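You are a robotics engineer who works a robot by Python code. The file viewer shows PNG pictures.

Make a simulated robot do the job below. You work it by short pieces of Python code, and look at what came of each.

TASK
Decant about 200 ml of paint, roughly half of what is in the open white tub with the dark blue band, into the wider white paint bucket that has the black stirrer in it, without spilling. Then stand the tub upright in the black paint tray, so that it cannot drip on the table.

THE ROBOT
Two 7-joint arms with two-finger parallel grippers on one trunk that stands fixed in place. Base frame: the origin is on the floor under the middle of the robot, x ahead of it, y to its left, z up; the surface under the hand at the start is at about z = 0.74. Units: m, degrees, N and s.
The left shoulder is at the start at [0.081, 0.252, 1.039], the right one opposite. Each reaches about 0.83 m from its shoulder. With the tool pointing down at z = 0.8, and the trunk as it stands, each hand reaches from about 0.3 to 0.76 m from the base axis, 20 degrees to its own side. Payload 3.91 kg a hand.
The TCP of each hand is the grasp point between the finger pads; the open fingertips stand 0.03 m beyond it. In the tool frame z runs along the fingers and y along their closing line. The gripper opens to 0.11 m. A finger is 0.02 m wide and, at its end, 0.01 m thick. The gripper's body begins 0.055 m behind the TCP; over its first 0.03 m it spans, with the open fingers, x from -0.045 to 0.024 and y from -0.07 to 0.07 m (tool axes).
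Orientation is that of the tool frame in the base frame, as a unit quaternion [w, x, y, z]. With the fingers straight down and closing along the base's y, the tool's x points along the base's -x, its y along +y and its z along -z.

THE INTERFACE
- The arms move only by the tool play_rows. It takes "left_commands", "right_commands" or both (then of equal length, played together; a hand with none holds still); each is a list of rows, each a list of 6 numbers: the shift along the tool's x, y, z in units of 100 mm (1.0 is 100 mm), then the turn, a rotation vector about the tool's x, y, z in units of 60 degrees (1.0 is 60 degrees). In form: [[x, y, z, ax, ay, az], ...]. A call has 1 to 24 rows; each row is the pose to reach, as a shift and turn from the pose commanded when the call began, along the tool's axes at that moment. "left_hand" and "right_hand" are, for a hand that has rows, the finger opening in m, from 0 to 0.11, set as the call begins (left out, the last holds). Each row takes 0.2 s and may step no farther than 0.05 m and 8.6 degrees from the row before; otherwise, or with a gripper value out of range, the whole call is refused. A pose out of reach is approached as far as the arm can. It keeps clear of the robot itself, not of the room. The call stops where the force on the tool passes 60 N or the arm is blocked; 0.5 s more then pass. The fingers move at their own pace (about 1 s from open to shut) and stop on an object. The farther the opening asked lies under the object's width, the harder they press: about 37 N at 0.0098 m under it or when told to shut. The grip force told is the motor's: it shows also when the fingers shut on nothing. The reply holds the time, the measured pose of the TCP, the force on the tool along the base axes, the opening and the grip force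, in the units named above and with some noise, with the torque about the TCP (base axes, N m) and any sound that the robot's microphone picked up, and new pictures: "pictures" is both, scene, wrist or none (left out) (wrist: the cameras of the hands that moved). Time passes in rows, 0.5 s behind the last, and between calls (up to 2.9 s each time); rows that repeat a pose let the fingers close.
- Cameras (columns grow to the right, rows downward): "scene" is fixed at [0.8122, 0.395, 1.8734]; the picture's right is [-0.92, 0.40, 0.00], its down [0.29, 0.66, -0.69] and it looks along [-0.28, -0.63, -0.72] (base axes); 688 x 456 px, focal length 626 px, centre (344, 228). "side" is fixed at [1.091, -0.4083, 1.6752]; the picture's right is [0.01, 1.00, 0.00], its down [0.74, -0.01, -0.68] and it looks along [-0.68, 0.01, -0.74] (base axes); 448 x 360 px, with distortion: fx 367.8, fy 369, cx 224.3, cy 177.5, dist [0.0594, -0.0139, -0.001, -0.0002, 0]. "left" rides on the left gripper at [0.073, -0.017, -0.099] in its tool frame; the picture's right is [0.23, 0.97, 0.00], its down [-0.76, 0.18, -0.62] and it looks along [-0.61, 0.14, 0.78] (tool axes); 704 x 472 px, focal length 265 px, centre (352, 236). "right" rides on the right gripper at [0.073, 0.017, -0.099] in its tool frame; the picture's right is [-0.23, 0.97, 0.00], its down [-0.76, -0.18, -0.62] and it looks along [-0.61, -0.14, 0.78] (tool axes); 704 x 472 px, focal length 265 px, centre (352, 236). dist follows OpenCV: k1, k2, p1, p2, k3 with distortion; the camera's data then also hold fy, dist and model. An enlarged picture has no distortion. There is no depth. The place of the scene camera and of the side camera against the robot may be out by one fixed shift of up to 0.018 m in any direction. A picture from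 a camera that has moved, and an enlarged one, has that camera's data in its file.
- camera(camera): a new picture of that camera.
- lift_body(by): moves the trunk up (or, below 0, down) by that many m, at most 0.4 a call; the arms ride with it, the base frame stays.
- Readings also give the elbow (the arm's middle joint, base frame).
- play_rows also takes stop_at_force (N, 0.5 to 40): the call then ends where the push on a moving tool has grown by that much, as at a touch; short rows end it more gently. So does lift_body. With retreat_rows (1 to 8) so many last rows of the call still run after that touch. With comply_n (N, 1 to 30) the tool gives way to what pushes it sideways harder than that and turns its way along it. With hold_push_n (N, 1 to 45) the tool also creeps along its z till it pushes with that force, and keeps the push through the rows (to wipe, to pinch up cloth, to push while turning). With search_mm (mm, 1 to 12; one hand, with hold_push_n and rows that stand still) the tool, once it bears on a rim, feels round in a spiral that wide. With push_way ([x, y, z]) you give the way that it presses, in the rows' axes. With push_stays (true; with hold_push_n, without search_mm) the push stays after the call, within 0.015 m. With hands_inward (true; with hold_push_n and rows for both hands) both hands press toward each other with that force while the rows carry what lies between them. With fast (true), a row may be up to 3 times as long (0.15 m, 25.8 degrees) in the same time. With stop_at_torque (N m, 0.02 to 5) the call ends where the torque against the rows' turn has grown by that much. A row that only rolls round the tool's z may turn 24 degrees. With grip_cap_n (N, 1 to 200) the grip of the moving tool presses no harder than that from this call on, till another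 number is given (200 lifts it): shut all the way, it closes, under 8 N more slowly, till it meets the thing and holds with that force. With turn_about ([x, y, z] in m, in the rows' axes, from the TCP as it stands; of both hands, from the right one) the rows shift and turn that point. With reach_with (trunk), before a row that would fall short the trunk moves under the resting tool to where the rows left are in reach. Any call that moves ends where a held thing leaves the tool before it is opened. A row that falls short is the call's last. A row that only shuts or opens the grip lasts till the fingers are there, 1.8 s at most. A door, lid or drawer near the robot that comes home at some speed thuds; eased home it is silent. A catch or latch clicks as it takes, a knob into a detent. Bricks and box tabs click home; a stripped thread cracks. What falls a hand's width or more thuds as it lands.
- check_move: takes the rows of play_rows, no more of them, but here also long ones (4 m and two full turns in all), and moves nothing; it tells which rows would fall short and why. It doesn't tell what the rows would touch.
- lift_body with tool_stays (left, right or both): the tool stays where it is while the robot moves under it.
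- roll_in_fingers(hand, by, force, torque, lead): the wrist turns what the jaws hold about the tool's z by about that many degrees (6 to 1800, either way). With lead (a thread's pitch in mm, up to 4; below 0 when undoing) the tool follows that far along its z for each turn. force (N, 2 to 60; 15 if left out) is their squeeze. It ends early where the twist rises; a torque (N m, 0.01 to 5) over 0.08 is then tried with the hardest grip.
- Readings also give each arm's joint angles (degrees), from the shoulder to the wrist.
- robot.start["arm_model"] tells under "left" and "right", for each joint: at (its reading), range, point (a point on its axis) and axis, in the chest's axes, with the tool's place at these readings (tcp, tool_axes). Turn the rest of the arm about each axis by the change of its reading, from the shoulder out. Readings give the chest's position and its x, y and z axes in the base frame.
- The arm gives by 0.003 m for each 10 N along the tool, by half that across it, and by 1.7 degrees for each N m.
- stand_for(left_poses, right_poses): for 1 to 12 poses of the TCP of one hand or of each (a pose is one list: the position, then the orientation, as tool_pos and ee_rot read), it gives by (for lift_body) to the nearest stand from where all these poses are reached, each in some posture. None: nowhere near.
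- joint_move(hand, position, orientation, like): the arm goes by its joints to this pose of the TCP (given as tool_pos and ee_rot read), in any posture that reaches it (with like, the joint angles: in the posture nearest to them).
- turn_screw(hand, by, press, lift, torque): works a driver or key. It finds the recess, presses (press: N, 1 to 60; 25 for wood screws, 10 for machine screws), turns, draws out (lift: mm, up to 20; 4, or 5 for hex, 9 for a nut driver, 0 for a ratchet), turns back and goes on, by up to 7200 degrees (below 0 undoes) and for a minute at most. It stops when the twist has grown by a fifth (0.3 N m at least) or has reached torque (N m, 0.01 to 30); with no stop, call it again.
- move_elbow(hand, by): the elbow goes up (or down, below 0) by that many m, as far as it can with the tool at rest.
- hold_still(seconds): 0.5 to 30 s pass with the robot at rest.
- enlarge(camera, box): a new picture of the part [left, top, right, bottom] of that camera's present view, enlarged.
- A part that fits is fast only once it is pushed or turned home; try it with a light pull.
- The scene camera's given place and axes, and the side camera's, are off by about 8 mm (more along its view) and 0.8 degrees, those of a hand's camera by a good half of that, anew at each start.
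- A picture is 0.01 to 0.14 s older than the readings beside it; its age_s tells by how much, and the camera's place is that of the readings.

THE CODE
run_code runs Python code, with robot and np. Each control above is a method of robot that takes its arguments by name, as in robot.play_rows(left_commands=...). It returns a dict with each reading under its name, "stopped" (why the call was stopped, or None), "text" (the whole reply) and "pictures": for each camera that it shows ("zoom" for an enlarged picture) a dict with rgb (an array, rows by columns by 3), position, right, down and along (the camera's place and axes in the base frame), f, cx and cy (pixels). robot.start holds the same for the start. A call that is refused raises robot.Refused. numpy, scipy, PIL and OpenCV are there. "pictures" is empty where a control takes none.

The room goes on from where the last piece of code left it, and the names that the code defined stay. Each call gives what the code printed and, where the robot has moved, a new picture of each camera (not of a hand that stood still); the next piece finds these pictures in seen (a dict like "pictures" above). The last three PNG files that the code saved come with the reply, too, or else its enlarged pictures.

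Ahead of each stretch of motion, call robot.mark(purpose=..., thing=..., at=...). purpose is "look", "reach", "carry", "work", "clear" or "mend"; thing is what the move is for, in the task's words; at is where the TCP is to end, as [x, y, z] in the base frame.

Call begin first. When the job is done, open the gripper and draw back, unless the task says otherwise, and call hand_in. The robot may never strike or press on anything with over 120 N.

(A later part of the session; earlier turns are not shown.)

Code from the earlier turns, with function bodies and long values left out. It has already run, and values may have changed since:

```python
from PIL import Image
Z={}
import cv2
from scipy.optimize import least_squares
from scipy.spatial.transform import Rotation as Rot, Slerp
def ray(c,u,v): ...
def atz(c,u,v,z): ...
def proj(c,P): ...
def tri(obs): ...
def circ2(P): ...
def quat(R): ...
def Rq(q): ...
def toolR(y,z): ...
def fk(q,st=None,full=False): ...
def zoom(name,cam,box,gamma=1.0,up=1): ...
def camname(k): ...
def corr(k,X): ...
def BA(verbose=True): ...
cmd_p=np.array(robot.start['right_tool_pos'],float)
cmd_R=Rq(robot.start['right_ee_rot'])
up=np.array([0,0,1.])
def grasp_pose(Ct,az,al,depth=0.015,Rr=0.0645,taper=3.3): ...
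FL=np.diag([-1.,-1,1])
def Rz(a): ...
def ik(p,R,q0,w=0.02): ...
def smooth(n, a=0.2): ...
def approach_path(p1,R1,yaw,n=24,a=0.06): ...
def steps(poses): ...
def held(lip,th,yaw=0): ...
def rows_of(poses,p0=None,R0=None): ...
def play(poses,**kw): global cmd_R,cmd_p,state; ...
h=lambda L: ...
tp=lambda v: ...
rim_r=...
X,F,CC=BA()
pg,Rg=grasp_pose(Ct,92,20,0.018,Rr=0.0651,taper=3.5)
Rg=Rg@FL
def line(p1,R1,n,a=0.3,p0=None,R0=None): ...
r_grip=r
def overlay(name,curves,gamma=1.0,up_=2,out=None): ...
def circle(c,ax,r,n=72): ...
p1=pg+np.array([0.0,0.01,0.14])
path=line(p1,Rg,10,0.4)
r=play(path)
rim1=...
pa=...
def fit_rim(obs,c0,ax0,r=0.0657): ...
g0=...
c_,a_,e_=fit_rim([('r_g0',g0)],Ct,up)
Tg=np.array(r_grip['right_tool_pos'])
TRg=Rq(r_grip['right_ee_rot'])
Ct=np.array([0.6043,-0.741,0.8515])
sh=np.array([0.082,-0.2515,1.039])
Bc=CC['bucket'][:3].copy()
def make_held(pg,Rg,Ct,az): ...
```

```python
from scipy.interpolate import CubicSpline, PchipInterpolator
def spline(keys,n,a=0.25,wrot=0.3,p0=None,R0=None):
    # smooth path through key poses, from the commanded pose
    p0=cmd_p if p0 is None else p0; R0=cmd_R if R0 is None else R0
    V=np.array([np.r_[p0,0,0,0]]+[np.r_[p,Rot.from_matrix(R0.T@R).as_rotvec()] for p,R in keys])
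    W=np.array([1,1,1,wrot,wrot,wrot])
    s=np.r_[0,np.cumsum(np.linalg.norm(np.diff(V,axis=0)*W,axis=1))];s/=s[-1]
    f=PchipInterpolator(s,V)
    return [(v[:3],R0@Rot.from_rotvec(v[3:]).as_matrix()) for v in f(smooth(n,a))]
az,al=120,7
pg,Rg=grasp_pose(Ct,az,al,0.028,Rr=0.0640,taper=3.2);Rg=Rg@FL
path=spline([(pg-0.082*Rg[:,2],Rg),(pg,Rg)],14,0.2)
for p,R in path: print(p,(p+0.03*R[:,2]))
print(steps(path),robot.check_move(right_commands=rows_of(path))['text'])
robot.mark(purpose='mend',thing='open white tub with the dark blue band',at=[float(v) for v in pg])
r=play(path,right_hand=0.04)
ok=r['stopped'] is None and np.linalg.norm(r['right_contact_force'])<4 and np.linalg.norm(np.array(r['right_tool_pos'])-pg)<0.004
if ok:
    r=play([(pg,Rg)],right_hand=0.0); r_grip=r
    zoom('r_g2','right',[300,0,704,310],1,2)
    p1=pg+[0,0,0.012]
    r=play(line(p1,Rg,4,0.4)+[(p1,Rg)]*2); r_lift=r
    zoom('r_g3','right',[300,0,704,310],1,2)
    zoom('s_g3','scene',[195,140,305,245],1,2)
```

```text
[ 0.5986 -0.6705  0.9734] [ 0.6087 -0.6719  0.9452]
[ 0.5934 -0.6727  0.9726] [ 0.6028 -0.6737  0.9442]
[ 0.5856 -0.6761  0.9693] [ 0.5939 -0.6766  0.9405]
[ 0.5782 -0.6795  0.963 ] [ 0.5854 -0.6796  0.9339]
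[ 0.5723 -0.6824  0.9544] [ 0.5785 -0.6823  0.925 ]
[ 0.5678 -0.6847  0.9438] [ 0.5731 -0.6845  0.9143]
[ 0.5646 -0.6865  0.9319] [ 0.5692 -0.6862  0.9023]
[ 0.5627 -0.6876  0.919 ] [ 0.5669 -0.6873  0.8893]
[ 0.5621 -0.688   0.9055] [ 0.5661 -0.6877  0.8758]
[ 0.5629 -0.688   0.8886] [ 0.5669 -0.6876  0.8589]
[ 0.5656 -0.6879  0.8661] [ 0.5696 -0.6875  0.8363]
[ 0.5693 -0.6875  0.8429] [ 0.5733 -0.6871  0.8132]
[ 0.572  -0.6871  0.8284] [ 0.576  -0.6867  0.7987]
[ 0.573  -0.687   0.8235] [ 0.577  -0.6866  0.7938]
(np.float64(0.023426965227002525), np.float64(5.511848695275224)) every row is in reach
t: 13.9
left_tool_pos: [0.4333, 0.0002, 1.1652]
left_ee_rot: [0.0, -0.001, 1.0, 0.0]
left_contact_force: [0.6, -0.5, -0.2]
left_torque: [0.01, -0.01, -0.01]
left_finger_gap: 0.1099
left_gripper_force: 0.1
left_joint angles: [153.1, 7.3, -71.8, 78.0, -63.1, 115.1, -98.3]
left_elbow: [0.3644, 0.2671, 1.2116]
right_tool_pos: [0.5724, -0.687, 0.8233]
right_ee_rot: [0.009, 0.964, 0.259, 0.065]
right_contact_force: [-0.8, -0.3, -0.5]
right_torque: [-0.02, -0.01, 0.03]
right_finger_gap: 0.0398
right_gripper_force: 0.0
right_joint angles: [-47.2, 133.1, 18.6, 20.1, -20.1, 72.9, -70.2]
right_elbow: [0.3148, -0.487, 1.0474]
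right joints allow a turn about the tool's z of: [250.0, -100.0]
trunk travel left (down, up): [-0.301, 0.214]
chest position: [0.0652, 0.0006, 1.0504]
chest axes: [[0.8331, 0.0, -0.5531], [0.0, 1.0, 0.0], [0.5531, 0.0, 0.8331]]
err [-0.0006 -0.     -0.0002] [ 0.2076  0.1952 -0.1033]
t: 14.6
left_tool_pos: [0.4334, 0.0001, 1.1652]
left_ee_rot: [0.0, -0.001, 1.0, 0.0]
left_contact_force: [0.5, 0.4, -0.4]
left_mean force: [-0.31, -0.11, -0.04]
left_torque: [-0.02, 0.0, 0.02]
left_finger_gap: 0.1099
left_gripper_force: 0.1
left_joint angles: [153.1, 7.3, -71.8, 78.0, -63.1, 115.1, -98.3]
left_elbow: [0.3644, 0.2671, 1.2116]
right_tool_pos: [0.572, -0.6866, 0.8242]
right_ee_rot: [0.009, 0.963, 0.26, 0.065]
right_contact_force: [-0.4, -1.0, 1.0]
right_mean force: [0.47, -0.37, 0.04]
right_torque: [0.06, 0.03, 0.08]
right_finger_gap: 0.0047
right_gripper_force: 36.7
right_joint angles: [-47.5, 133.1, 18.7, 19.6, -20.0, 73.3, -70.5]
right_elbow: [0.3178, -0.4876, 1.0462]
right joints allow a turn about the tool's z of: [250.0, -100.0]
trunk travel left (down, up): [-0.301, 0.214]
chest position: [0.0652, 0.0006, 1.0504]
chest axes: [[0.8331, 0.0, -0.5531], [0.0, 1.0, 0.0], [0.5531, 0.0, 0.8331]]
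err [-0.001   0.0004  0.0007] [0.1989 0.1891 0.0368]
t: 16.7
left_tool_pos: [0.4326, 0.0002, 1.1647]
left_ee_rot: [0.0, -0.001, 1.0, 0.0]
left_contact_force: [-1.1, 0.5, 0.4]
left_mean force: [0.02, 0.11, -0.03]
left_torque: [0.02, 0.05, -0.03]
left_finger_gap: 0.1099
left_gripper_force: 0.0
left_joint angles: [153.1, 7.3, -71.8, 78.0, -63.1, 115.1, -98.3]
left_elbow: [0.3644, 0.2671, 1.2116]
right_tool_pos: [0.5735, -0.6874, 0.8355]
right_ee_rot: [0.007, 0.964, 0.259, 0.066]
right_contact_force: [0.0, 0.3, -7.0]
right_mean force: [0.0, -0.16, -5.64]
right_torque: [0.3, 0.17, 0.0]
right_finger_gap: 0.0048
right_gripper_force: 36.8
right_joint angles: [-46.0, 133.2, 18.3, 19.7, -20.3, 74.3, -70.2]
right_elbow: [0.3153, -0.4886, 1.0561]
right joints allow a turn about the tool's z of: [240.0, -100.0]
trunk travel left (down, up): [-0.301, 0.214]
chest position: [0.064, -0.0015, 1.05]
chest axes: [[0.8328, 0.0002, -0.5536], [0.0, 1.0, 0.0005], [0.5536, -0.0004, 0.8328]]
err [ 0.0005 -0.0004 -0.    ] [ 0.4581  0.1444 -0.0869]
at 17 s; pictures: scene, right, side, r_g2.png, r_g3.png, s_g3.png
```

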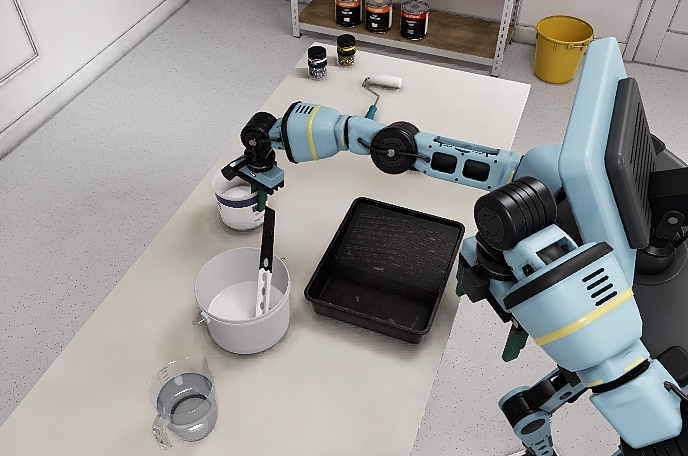

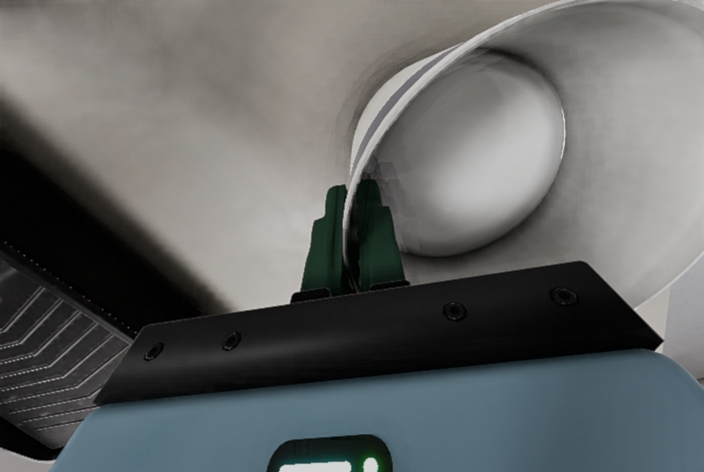

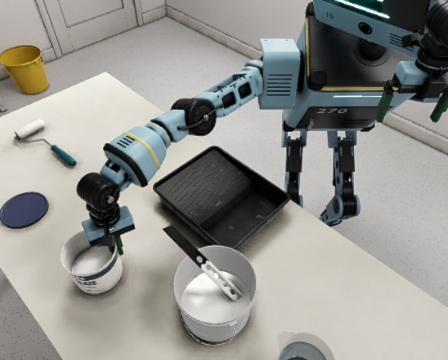

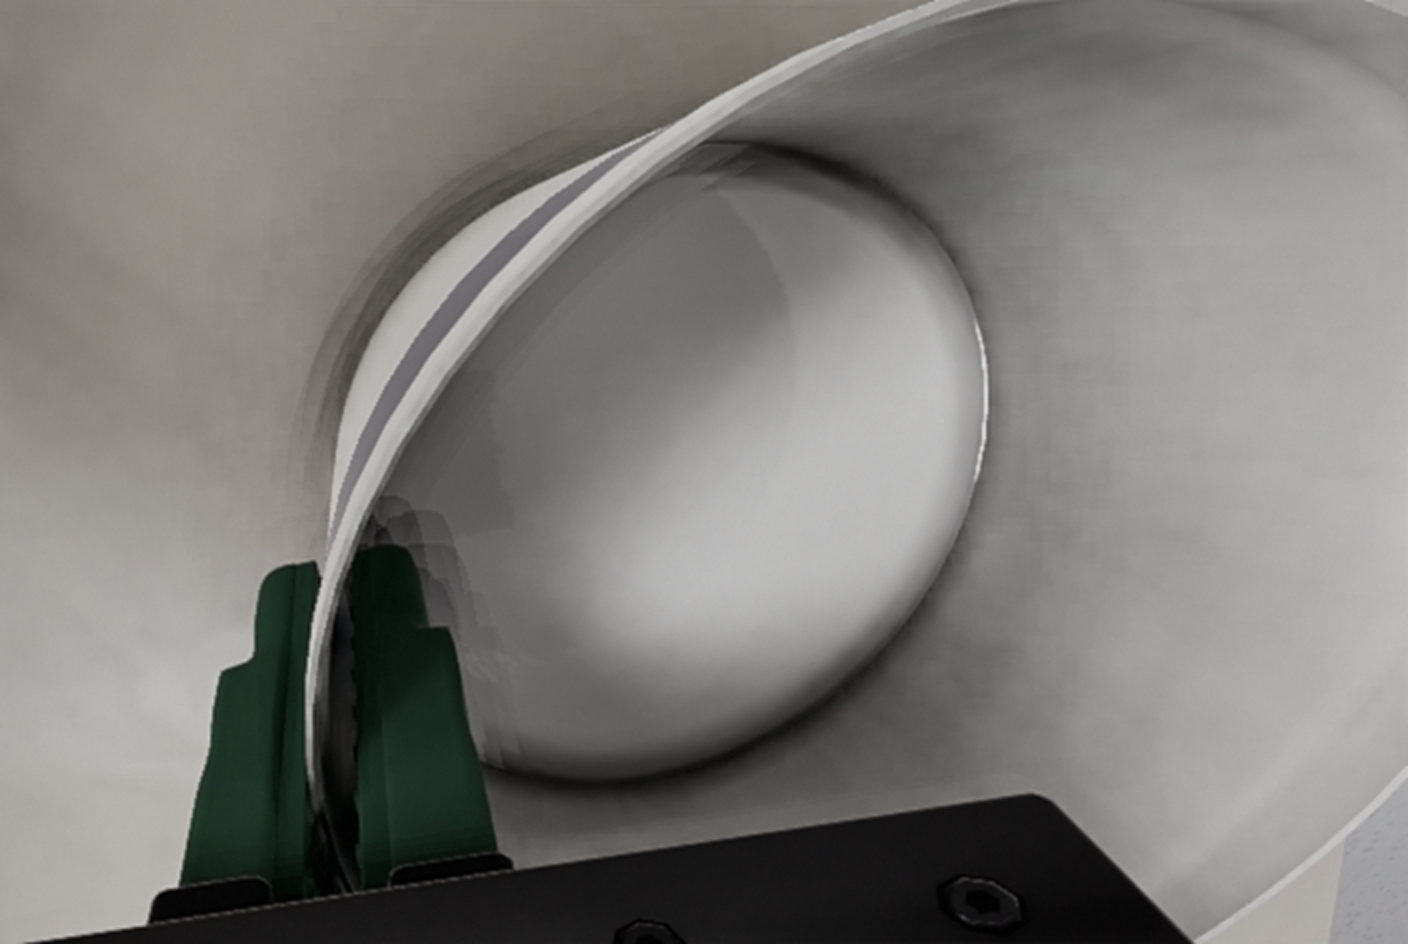

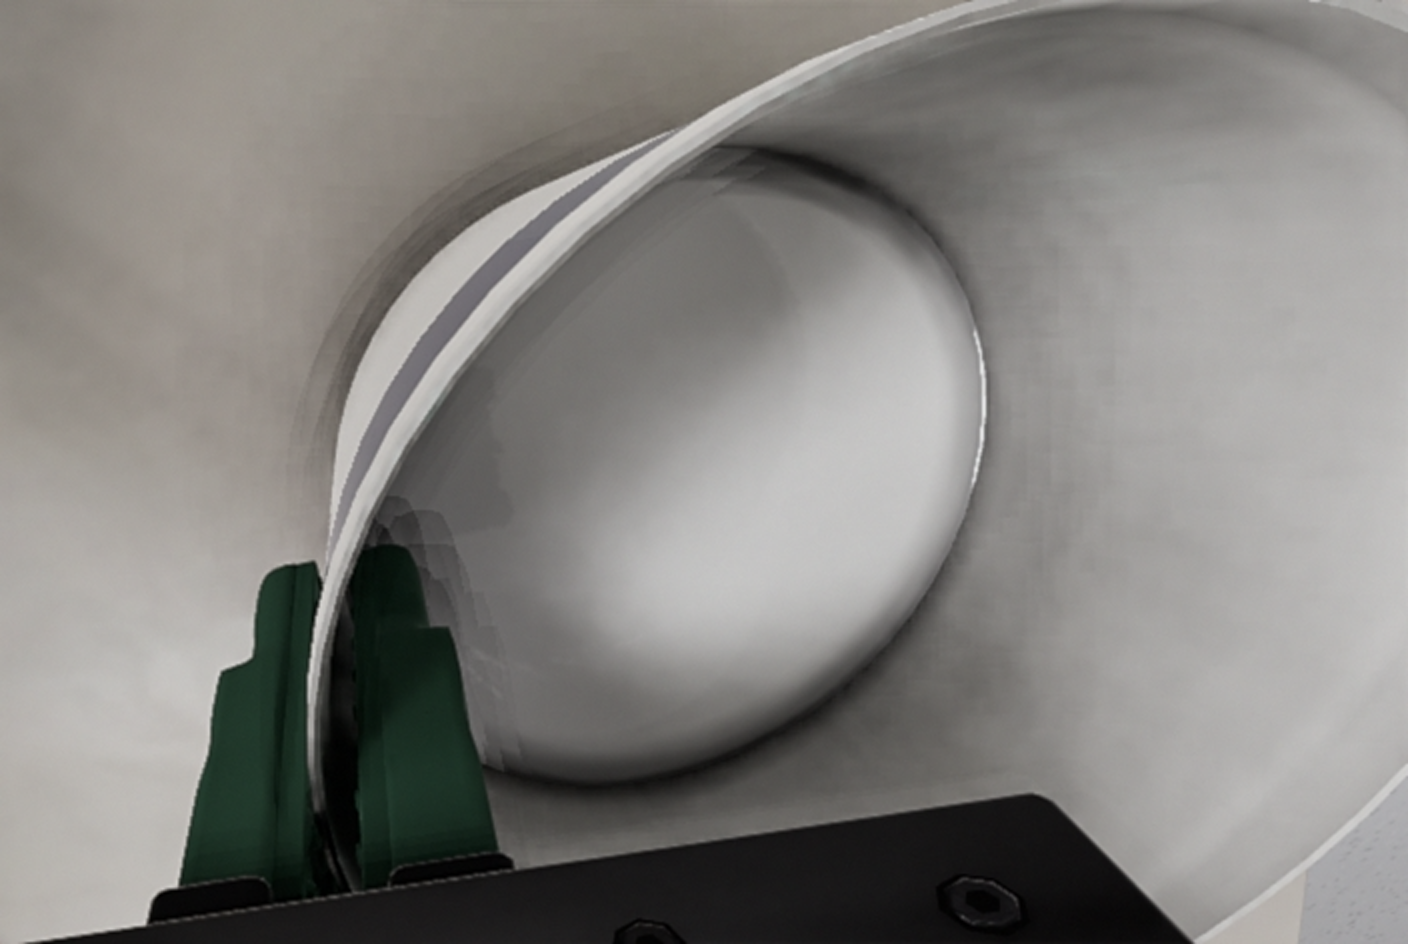

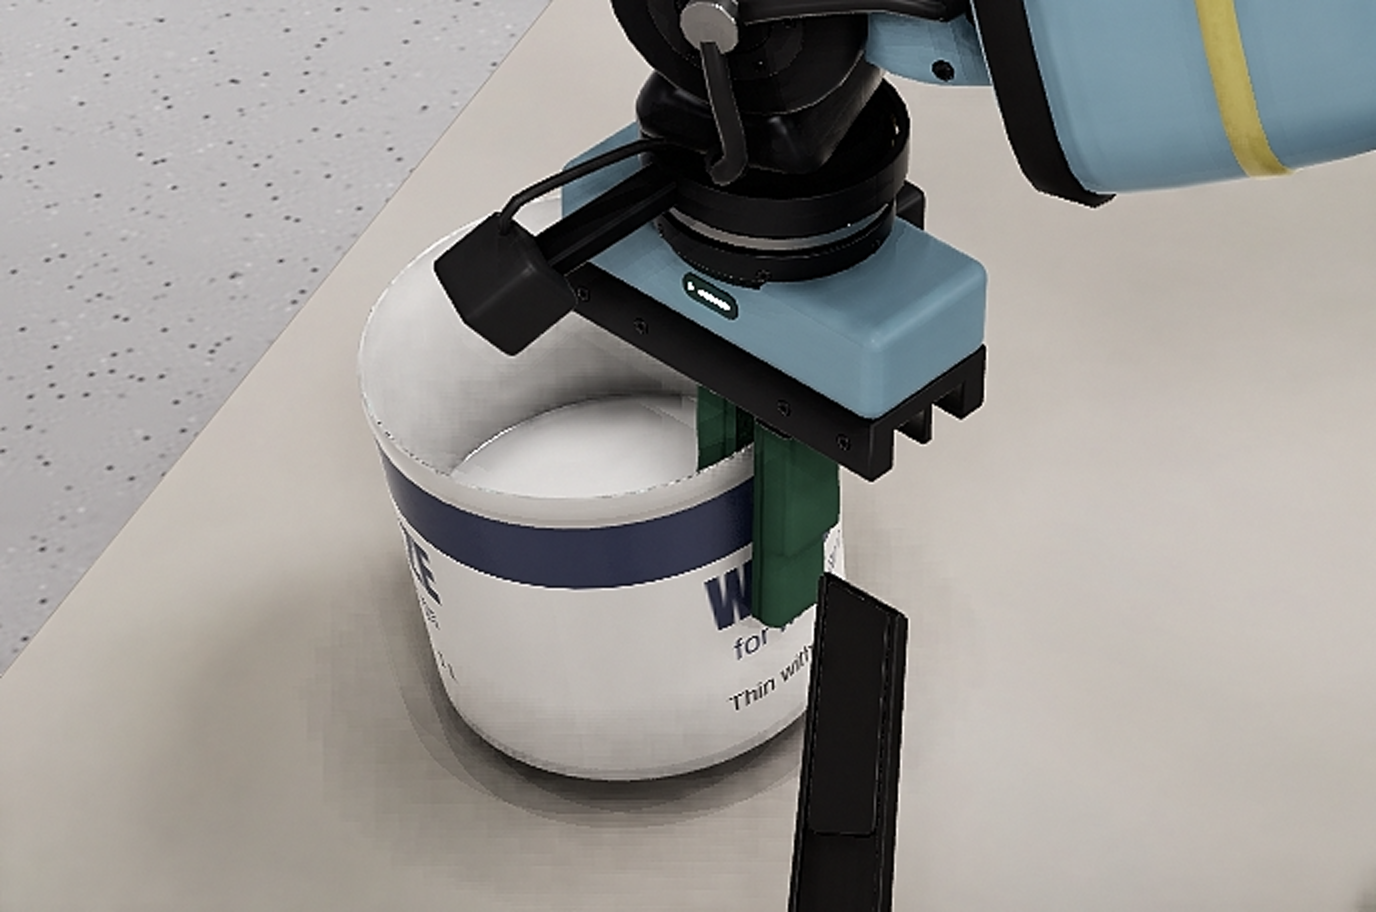

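```python
robot.mark(purpose='look',thing='open white tub with the dark blue band',at=[float(v) for v in cmd_p])
r=robot.hold_still(seconds=3);print(r['text']);r_w0=r
zoom('r_g4','right',[300,0,704,310],1,2)
a=cv2.cvtColor(Z['r_g3']['rgb'],cv2.COLOR_RGB2GRAY).astype(float);b=cv2.cvtColor(Z['r_g4']['rgb'],cv2.COLOR_RGB2GRAY).astype(float)
Image.fromarray(cv2.resize(np.clip(128+4*(b-a),0,255).astype(np.uint8),None,fx=2,fy=2)).save('diff.png')
zoom('d_g4','side',[45,205,155,305],1,2)
```

```text
t: 19.7
left_tool_pos: [0.4324, 0.0001, 1.1648]
left_ee_rot: [0.0, -0.001, 1.0, 0.0]
left_contact_force: [-0.2, -0.5, -1.1]
left_mean force: [0.02, -0.06, -0.04]
left_torque: [-0.01, 0.0, 0.0]
left_finger_gap: 0.1099
left_gripper_force: 0.2
left_joint angles: [153.1, 7.3, -71.8, 78.0, -63.1, 115.1, -98.3]
left_elbow: [0.3644, 0.2671, 1.2116]
right_tool_pos: [0.5734, -0.6874, 0.8355]
right_ee_rot: [0.006, 0.963, 0.259, 0.067]
right_contact_force: [0.1, -0.4, -6.6]
right_mean force: [0.08, -0.1, -5.92]
right_torque: [0.32, 0.15, 0.03]
right_finger_gap: 0.0048
right_gripper_force: 36.8
right_joint angles: [-45.9, 133.1, 18.3, 19.8, -20.3, 74.3, -70.1]
right_elbow: [0.3153, -0.4886, 1.0561]
trunk travel left (down, up): [-0.301, 0.214]
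chest position: [0.0638, -0.0015, 1.05]
chest axes: [[0.8329, 0.0003, -0.5535], [0.0, 1.0, 0.0005], [0.5535, -0.0004, 0.8329]]
at 20 s; pictures: scene, side, r_g4.png, diff.png, d_g4.png
```

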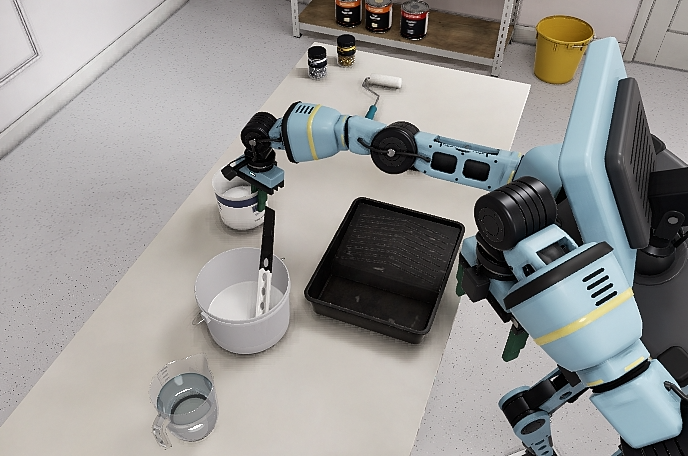

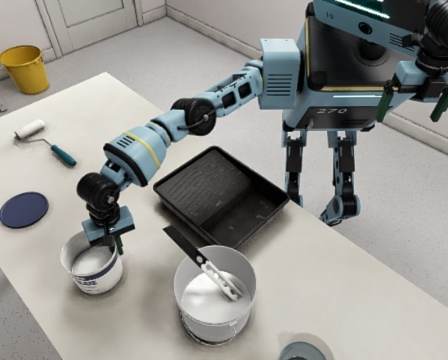

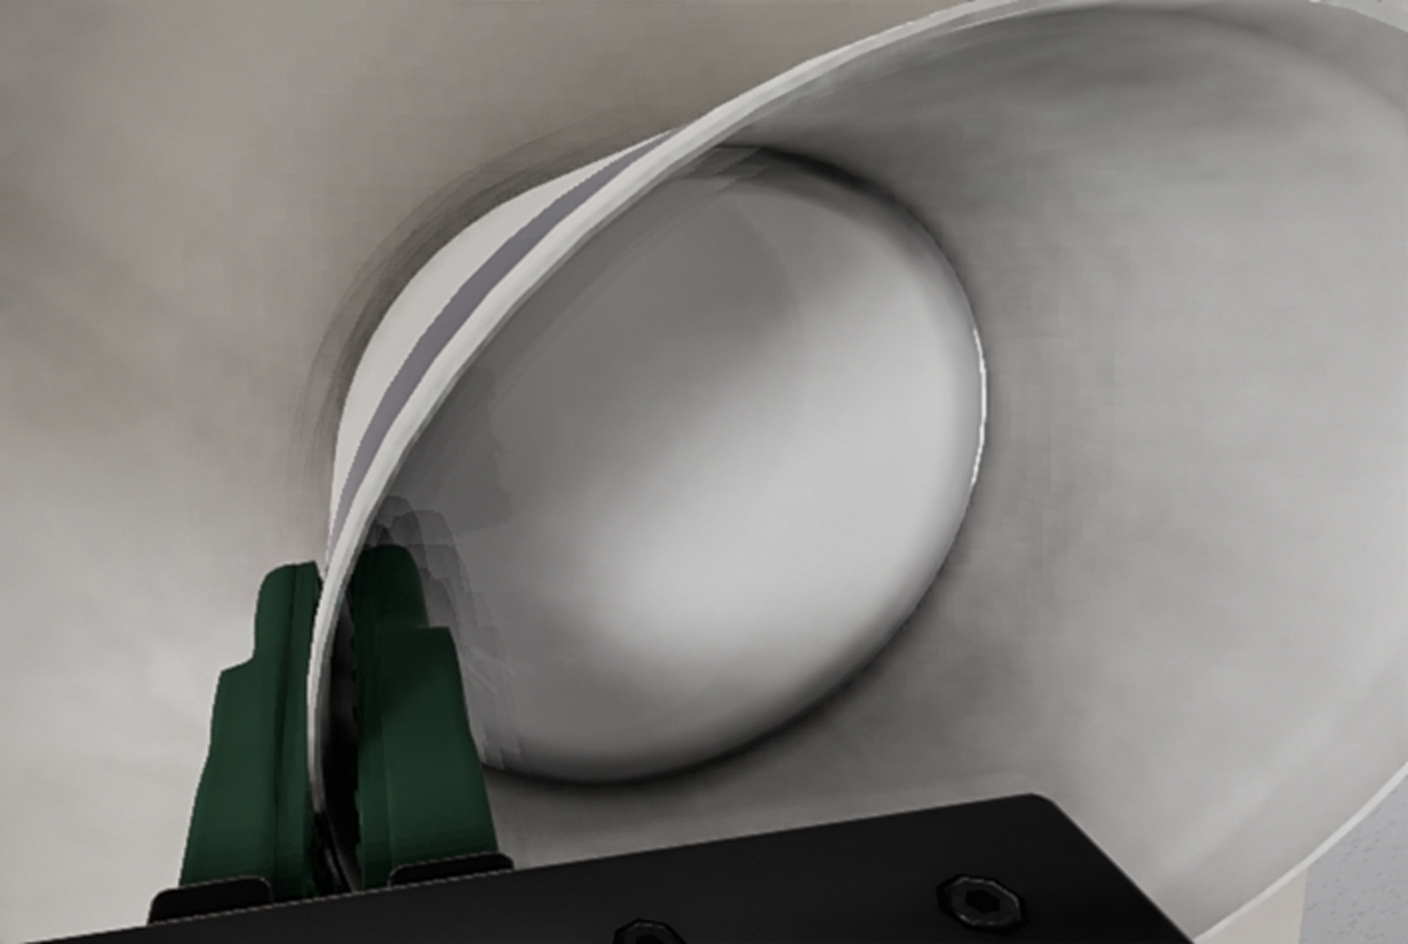

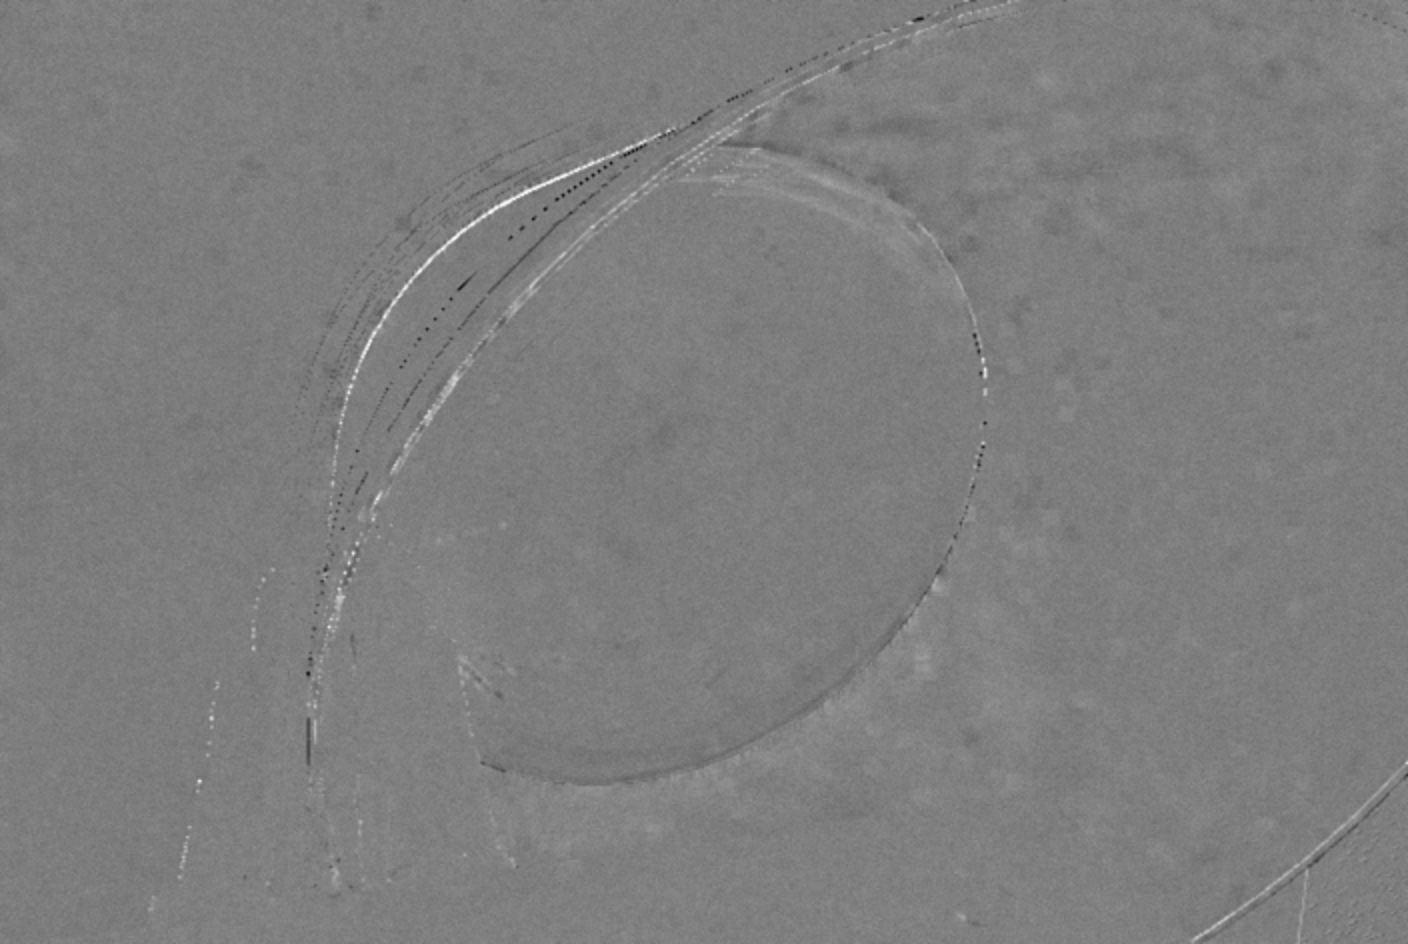

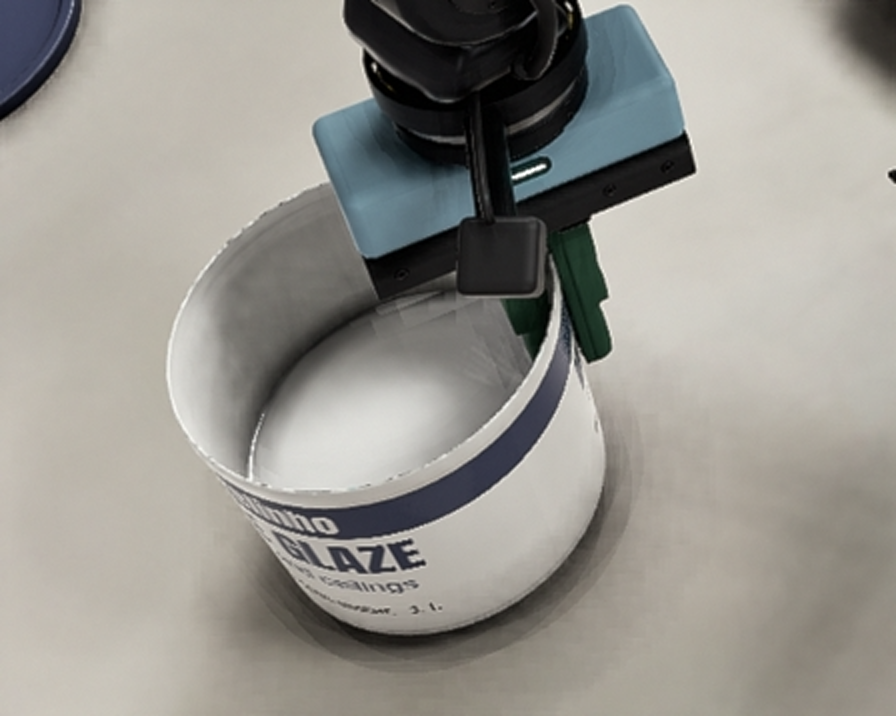

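```python
g4=h([(308,740),(309,660),(322,585),(350,510),(400,420),(470,325),(560,232),(680,128),(800,63),(900,22),(965,1),(1407,762),(1310,860),(1200,938)])
d4=h([(167,370),(180,305),(225,242),(280,203),(325,184),(200,448),(250,482),(320,492),(400,478),(470,445),(530,385)])
s4=h([(359,362),(372,310),(410,258),(465,222),(385,430),(450,475),(520,494),(600,496),(680,478),(745,450)])
c_,a_,e_=fit_rim([('r_g4',g4)],Ct+[0,0,0.012],up);print(c_,a_,e_)
c_,a_,e_=fit_rim([('r_g4',g4),('d_g4',d4),('s_g3',s4)],Ct+[0,0,0.012],up);print(c_,a_,e_)
overlay('r_g4',[(circle(c_,a_,0.0657,144),(255,0,0)),(circle(c_-0.0727*a_,up,0.0597),(0,200,0)),(circle(c_-0.1115*a_,a_,0.0585),(0,0,255))])
# tub pose relative to the commanded tool pose (includes sag)
tub_c=cmd_R.T@(c_-cmd_p); tub_a=cmd_R.T@a_; print(tub_c,tub_a)
H=0.1115
zz=np.linspace(0.0015,H,221);zm=(zz[1:]+zz[:-1])/2;rm=0.0575+(0.0645-0.0575)*(zm-0.0015)/(H-0.0015)
def Vol(th,head=0.0):
    t=np.radians(th); x0=0.0645-((H-zm)*np.cos(t)+head)/np.sin(t)
    u=np.clip(x0/rm,-1,1); return 1e6*np.sum(rm**2*(np.arccos(u)-u*np.sqrt(1-u*u)))*(zz[1]-zz[0])
for th in range(44,76,2): print(th,round(Vol(th)),round(Vol(th,0.002)),round(Vol(th,0.004)))
print('level vol',[ (l,round(1e6*np.sum(np.pi*rm[zm<l]**2)*(zz[1]-zz[0]))) for l in [0.018,0.02,0.022,0.0385,0.039]])
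```

```text
[ 0.6032 -0.7419  0.8628] [0.0058 0.0149 0.9999] 0.00020840341612966492
[ 0.6023 -0.7407  0.8648] [-0.0136 -0.0086  0.9999] 0.0007257384013181324
[ 0.0017  0.0628 -0.0257] [ 0.1057  0.0565 -0.9928]
44 544 576 607
46 499 531 562
48 457 487 518
50 416 445 475
52 377 405 434
54 340 367 396
56 305 332 359
58 273 298 324
60 242 266 291
62 213 236 260
64 186 208 231
66 160 181 203
68 136 156 177
70 114 133 153
72 93 111 130
74 74 91 108
level vol [(0.018, 175), (0.02, 196), (0.022, 218), (0.0385, 400), (0.039, 406)]
at 20 s; pictures: r_g4_o.png
```

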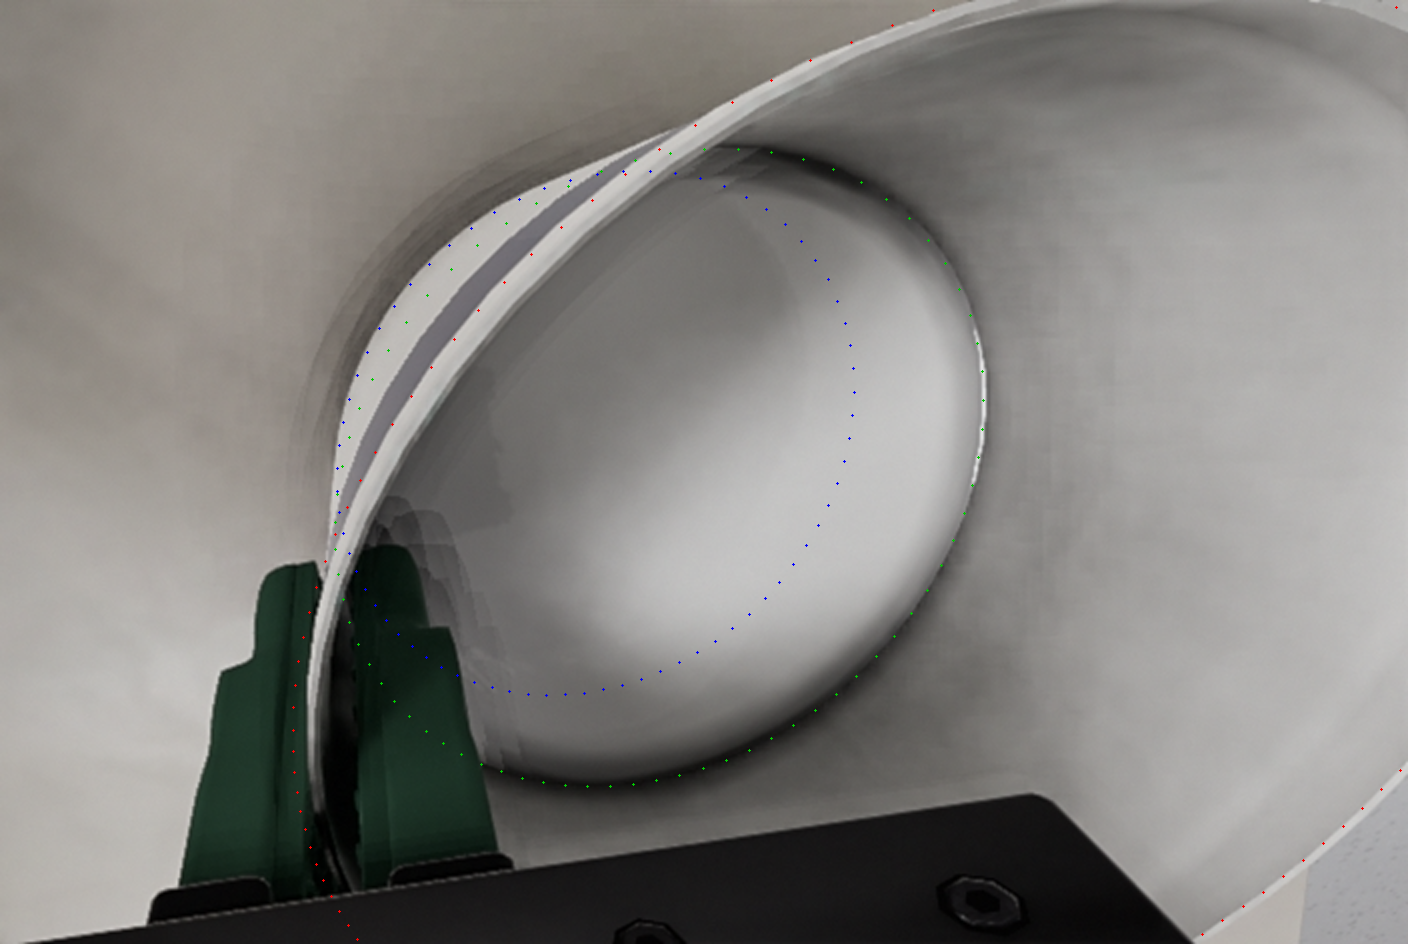

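```python
c_=np.array([0.6028,-0.7413,0.8635]);a_=np.array([-0.004,0.003,1.]);a_/=np.linalg.norm(a_)
def set_tub(c_,a_,p,R):
    global tub_c,tub_R
    tub_c=R.T@(c_-p); az_=R.T@a_
    en=-tub_c-az_*(-tub_c@az_);en/=np.linalg.norm(en)
    tub_R=np.c_[en,np.cross(az_,en),az_]   # tub axes in tool frame: x toward the grip
set_tub(c_,a_,cmd_p,cmd_R)
def tub_of(p,R): return p+R@tub_c,R@tub_R
def pose_tub(c,Rt):
    R=Rt@tub_R.T; return np.array(c)-R@tub_c,R
def pour_pose(lip,th,daz,psi=0):
    d=np.array([np.cos(np.radians(daz)),np.sin(np.radians(daz)),0]);T=Rot.from_rotvec(np.cross(up,d)*np.radians(th)).as_matrix()
    Rt=T@Rz(daz+180+psi); return pose_tub(np.array(lip)-T@d*0.0657,Rt)
aa=np.linspace(0,2*np.pi,48,endpoint=False)
TP=np.array([[ (0.0657+z*0.06)*np.cos(a),(0.0657+z*0.06)*np.sin(a),z] for z in np.linspace(0,-H,12) for a in aa]+[[r*np.cos(a),r*np.sin(a),-H] for r in (0.015,0.03,0.045) for a in aa])
HP=np.array([[x,y,z] for x in (-0.045,-0.01,0.024) for y in np.linspace(-0.07,0.07,7) for z in (-0.055,-0.085,-0.115)]+[[x,y,z] for x in (0.06,0.1) for y in (0,0.04) for z in (-0.085,-0.125)]+[[x,-0.02,z] for x in (-0.01,0.01) for z in (0.03,0,-0.03)])
stop_=(F['stirA']+F['stirB'])/2; sbot=np.array([0.696,-0.345,0.748])
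ST=stop_+np.linspace(0,1,50)[:,None]*(sbot-stop_)
BR=np.vstack([circle(Bc-[0,0,dz],up,0.095,120) for dz in (0,0.015,0.03)])
from scipy.spatial import cKDTree
kS,kB=cKDTree(ST),cKDTree(BR)
jug=tri([(corr_,u,v) for corr_,u,v in [(robot.start['pictures']['scene'],187,398),(robot.start['pictures']['side'],306,360)]]);print('jug',jug)
def report(poses,every=1):
    for i,(p,R) in enumerate(poses):
        if i%every and i!=len(poses)-1: continue
        c,Rt=tub_of(p,R);P=np.vstack([c+TP@Rt.T,p+HP@R.T]);w=p-0.19*R[:,2];dw=np.linalg.norm(w-sh)
        a=Rt[:,2];th=np.degrees(np.arccos(a[2]));dl=-(up-a*a[2]);lip=c+0.0657*dl/max(np.linalg.norm(dl),1e-9)
        print(i,'tcp',p,'th %.1f'%th,'lip',lip,'low %.3f'%P[:,2].min(),'stir %.3f'%(kS.query(P)[0].min()-0.013),'rim %.3f'%(kB.query(P)[0].min()-0.003),'wr %.3f'%dw,'wy %.3f'%w[1])
c0,Rt0=tub_of(cmd_p,cmd_R);print(np.degrees(np.arctan2(Rt0[1,0],Rt0[0,0])))
daz,psi=-100,15
LIP=np.array([0.684,-0.447,0])
kl=[pose_tub(c0+[-0.003,0.004,0.06],Rt0),pose_tub(c0+[-0.008,0.025,0.15],Rz(-4)@Rt0)]
kc=[pose_tub([0.607,-0.655,1.075],Rz(108)),pour_pose([0.625,-0.615,1.08],6,daz,psi+6),pour_pose([0.66,-0.52,1.035],20,daz,psi),pour_pose(LIP+[0,-0.012,0.975],36,daz,psi),pour_pose(LIP+[0,0,0.945],46,daz,psi)]
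kp=[pour_pose(LIP+[0,0,0.932],55,daz,psi),pour_pose(LIP+[0,0,0.918],68,daz,psi)]
report(kl+kc+kp)
print(robot.check_move(right_commands=rows_of(kl+kc+kp))['text'])
```

```text
jug (array([ 0.8472, -0.2329,  0.8382]), [0.0007, 0.0007])
118.81350502188042
0 tcp [ 0.57   -0.683   0.8955] th 0.3 lip [ 0.5472 -0.6979  0.9232] low 0.812 stir 0.066 rim 0.156 wr 0.636 wy -0.685
1 tcp [ 0.5688 -0.66    0.9855] th 0.3 lip [ 0.5451 -0.6733  1.0132] low 0.902 stir 0.085 rim 0.151 wr 0.631 wy -0.661
2 tcp [ 0.5878 -0.596   1.0473] th 0.0 lip [ 0.607 -0.655  1.075] low 0.963 stir 0.049 rim 0.126 wr 0.623 wy -0.594
3 tcp [ 0.6249 -0.4872  1.0654] th 6.0 lip [ 0.625 -0.615  1.08 ] low 0.970 stir 0.025 rim 0.105 wr 0.611 wy -0.502
4 tcp [ 0.6663 -0.3916  1.052 ] th 20.0 lip [ 0.66  -0.52   1.035] low 0.933 stir 0.048 rim 0.069 wr 0.614 wy -0.448
5 tcp [ 0.6887 -0.3401  1.0265] th 36.0 lip [ 0.684 -0.459  0.975] low 0.889 stir 0.069 rim 0.035 wr 0.612 wy -0.443
6 tcp [ 0.6868 -0.3386  1.0162] th 46.0 lip [ 0.684 -0.447  0.945] low 0.872 stir 0.072 rim 0.013 wr 0.607 wy -0.466
7 tcp [ 0.6846 -0.3509  1.0191] th 55.0 lip [ 0.684 -0.447  0.932] low 0.874 stir 0.068 rim 0.011 wr 0.611 wy -0.497
8 tcp [ 0.6808 -0.3726  1.0242] th 68.0 lip [ 0.684 -0.447  0.918] low 0.882 stir 0.058 rim 0.013 wr 0.619 wy -0.539
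every row is in reach
at 20 s; pictures: scene, side
```

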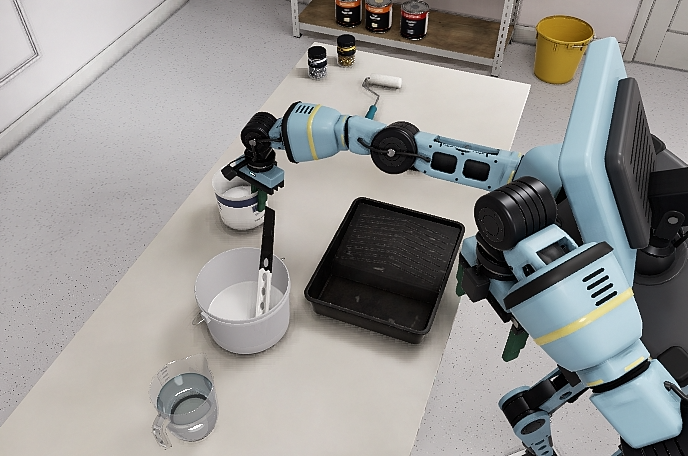

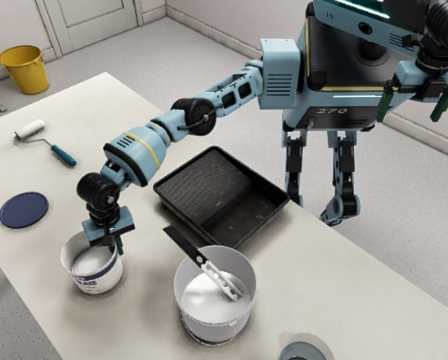

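```python
def diffimg(k1,k2,out='diff.png'):
    a=cv2.cvtColor(Z[k1]['rgb'],cv2.COLOR_RGB2GRAY);b=cv2.cvtColor(Z[k2]['rgb'],cv2.COLOR_RGB2GRAY)
    Image.fromarray(cv2.resize(np.dstack([a,b,b]),None,fx=2,fy=2,interpolation=cv2.INTER_CUBIC)).save(out)
k=pose_tub(c0+[-0.003,0.005,0.07],Rt0)
path=line(*k,6,0.45)
robot.mark(purpose='carry',thing='open white tub with the dark blue band',at=[0.687,-0.339,1.025])
r=play(path)
zoom('r_g5','right',[300,0,704,310],1,2);diffimg('r_g4','r_g5')
```

```text
t: 21.1
left_tool_pos: [0.4324, 0.0001, 1.1648]
left_ee_rot: [0.0, -0.001, 1.0, 0.0]
left_contact_force: [-0.1, 0.5, -0.2]
left_torque: [0.0, -0.02, 0.01]
left_finger_gap: 0.1099
left_gripper_force: 0.0
left_joint angles: [153.1, 7.3, -71.8, 78.0, -63.1, 115.1, -98.3]
left_elbow: [0.3644, 0.2671, 1.2116]
right_tool_pos: [0.5709, -0.6827, 0.9047]
right_ee_rot: [0.009, 0.964, 0.259, 0.065]
right_contact_force: [-1.1, -0.6, -6.3]
right_torque: [0.31, 0.18, 0.05]
right_finger_gap: 0.0048
right_gripper_force: 36.7
right_joint angles: [-33.8, 133.2, 14.0, 25.0, -24.4, 78.3, -67.4]
right_elbow: [0.3078, -0.489, 1.1]
right joints allow a turn about the tool's z of: [240.0, -100.0]
trunk travel left (down, up): [-0.301, 0.214]
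chest position: [0.0638, -0.0015, 1.05]
chest axes: [[0.8329, 0.0003, -0.5534], [0.0, 1.0, 0.0005], [0.5534, -0.0004, 0.8329]]
err [ 0.0009 -0.0007 -0.0008] [ 0.2076  0.1952 -0.1033]
at 21 s; pictures: scene, right, side, r_g5.png, diff.png
```

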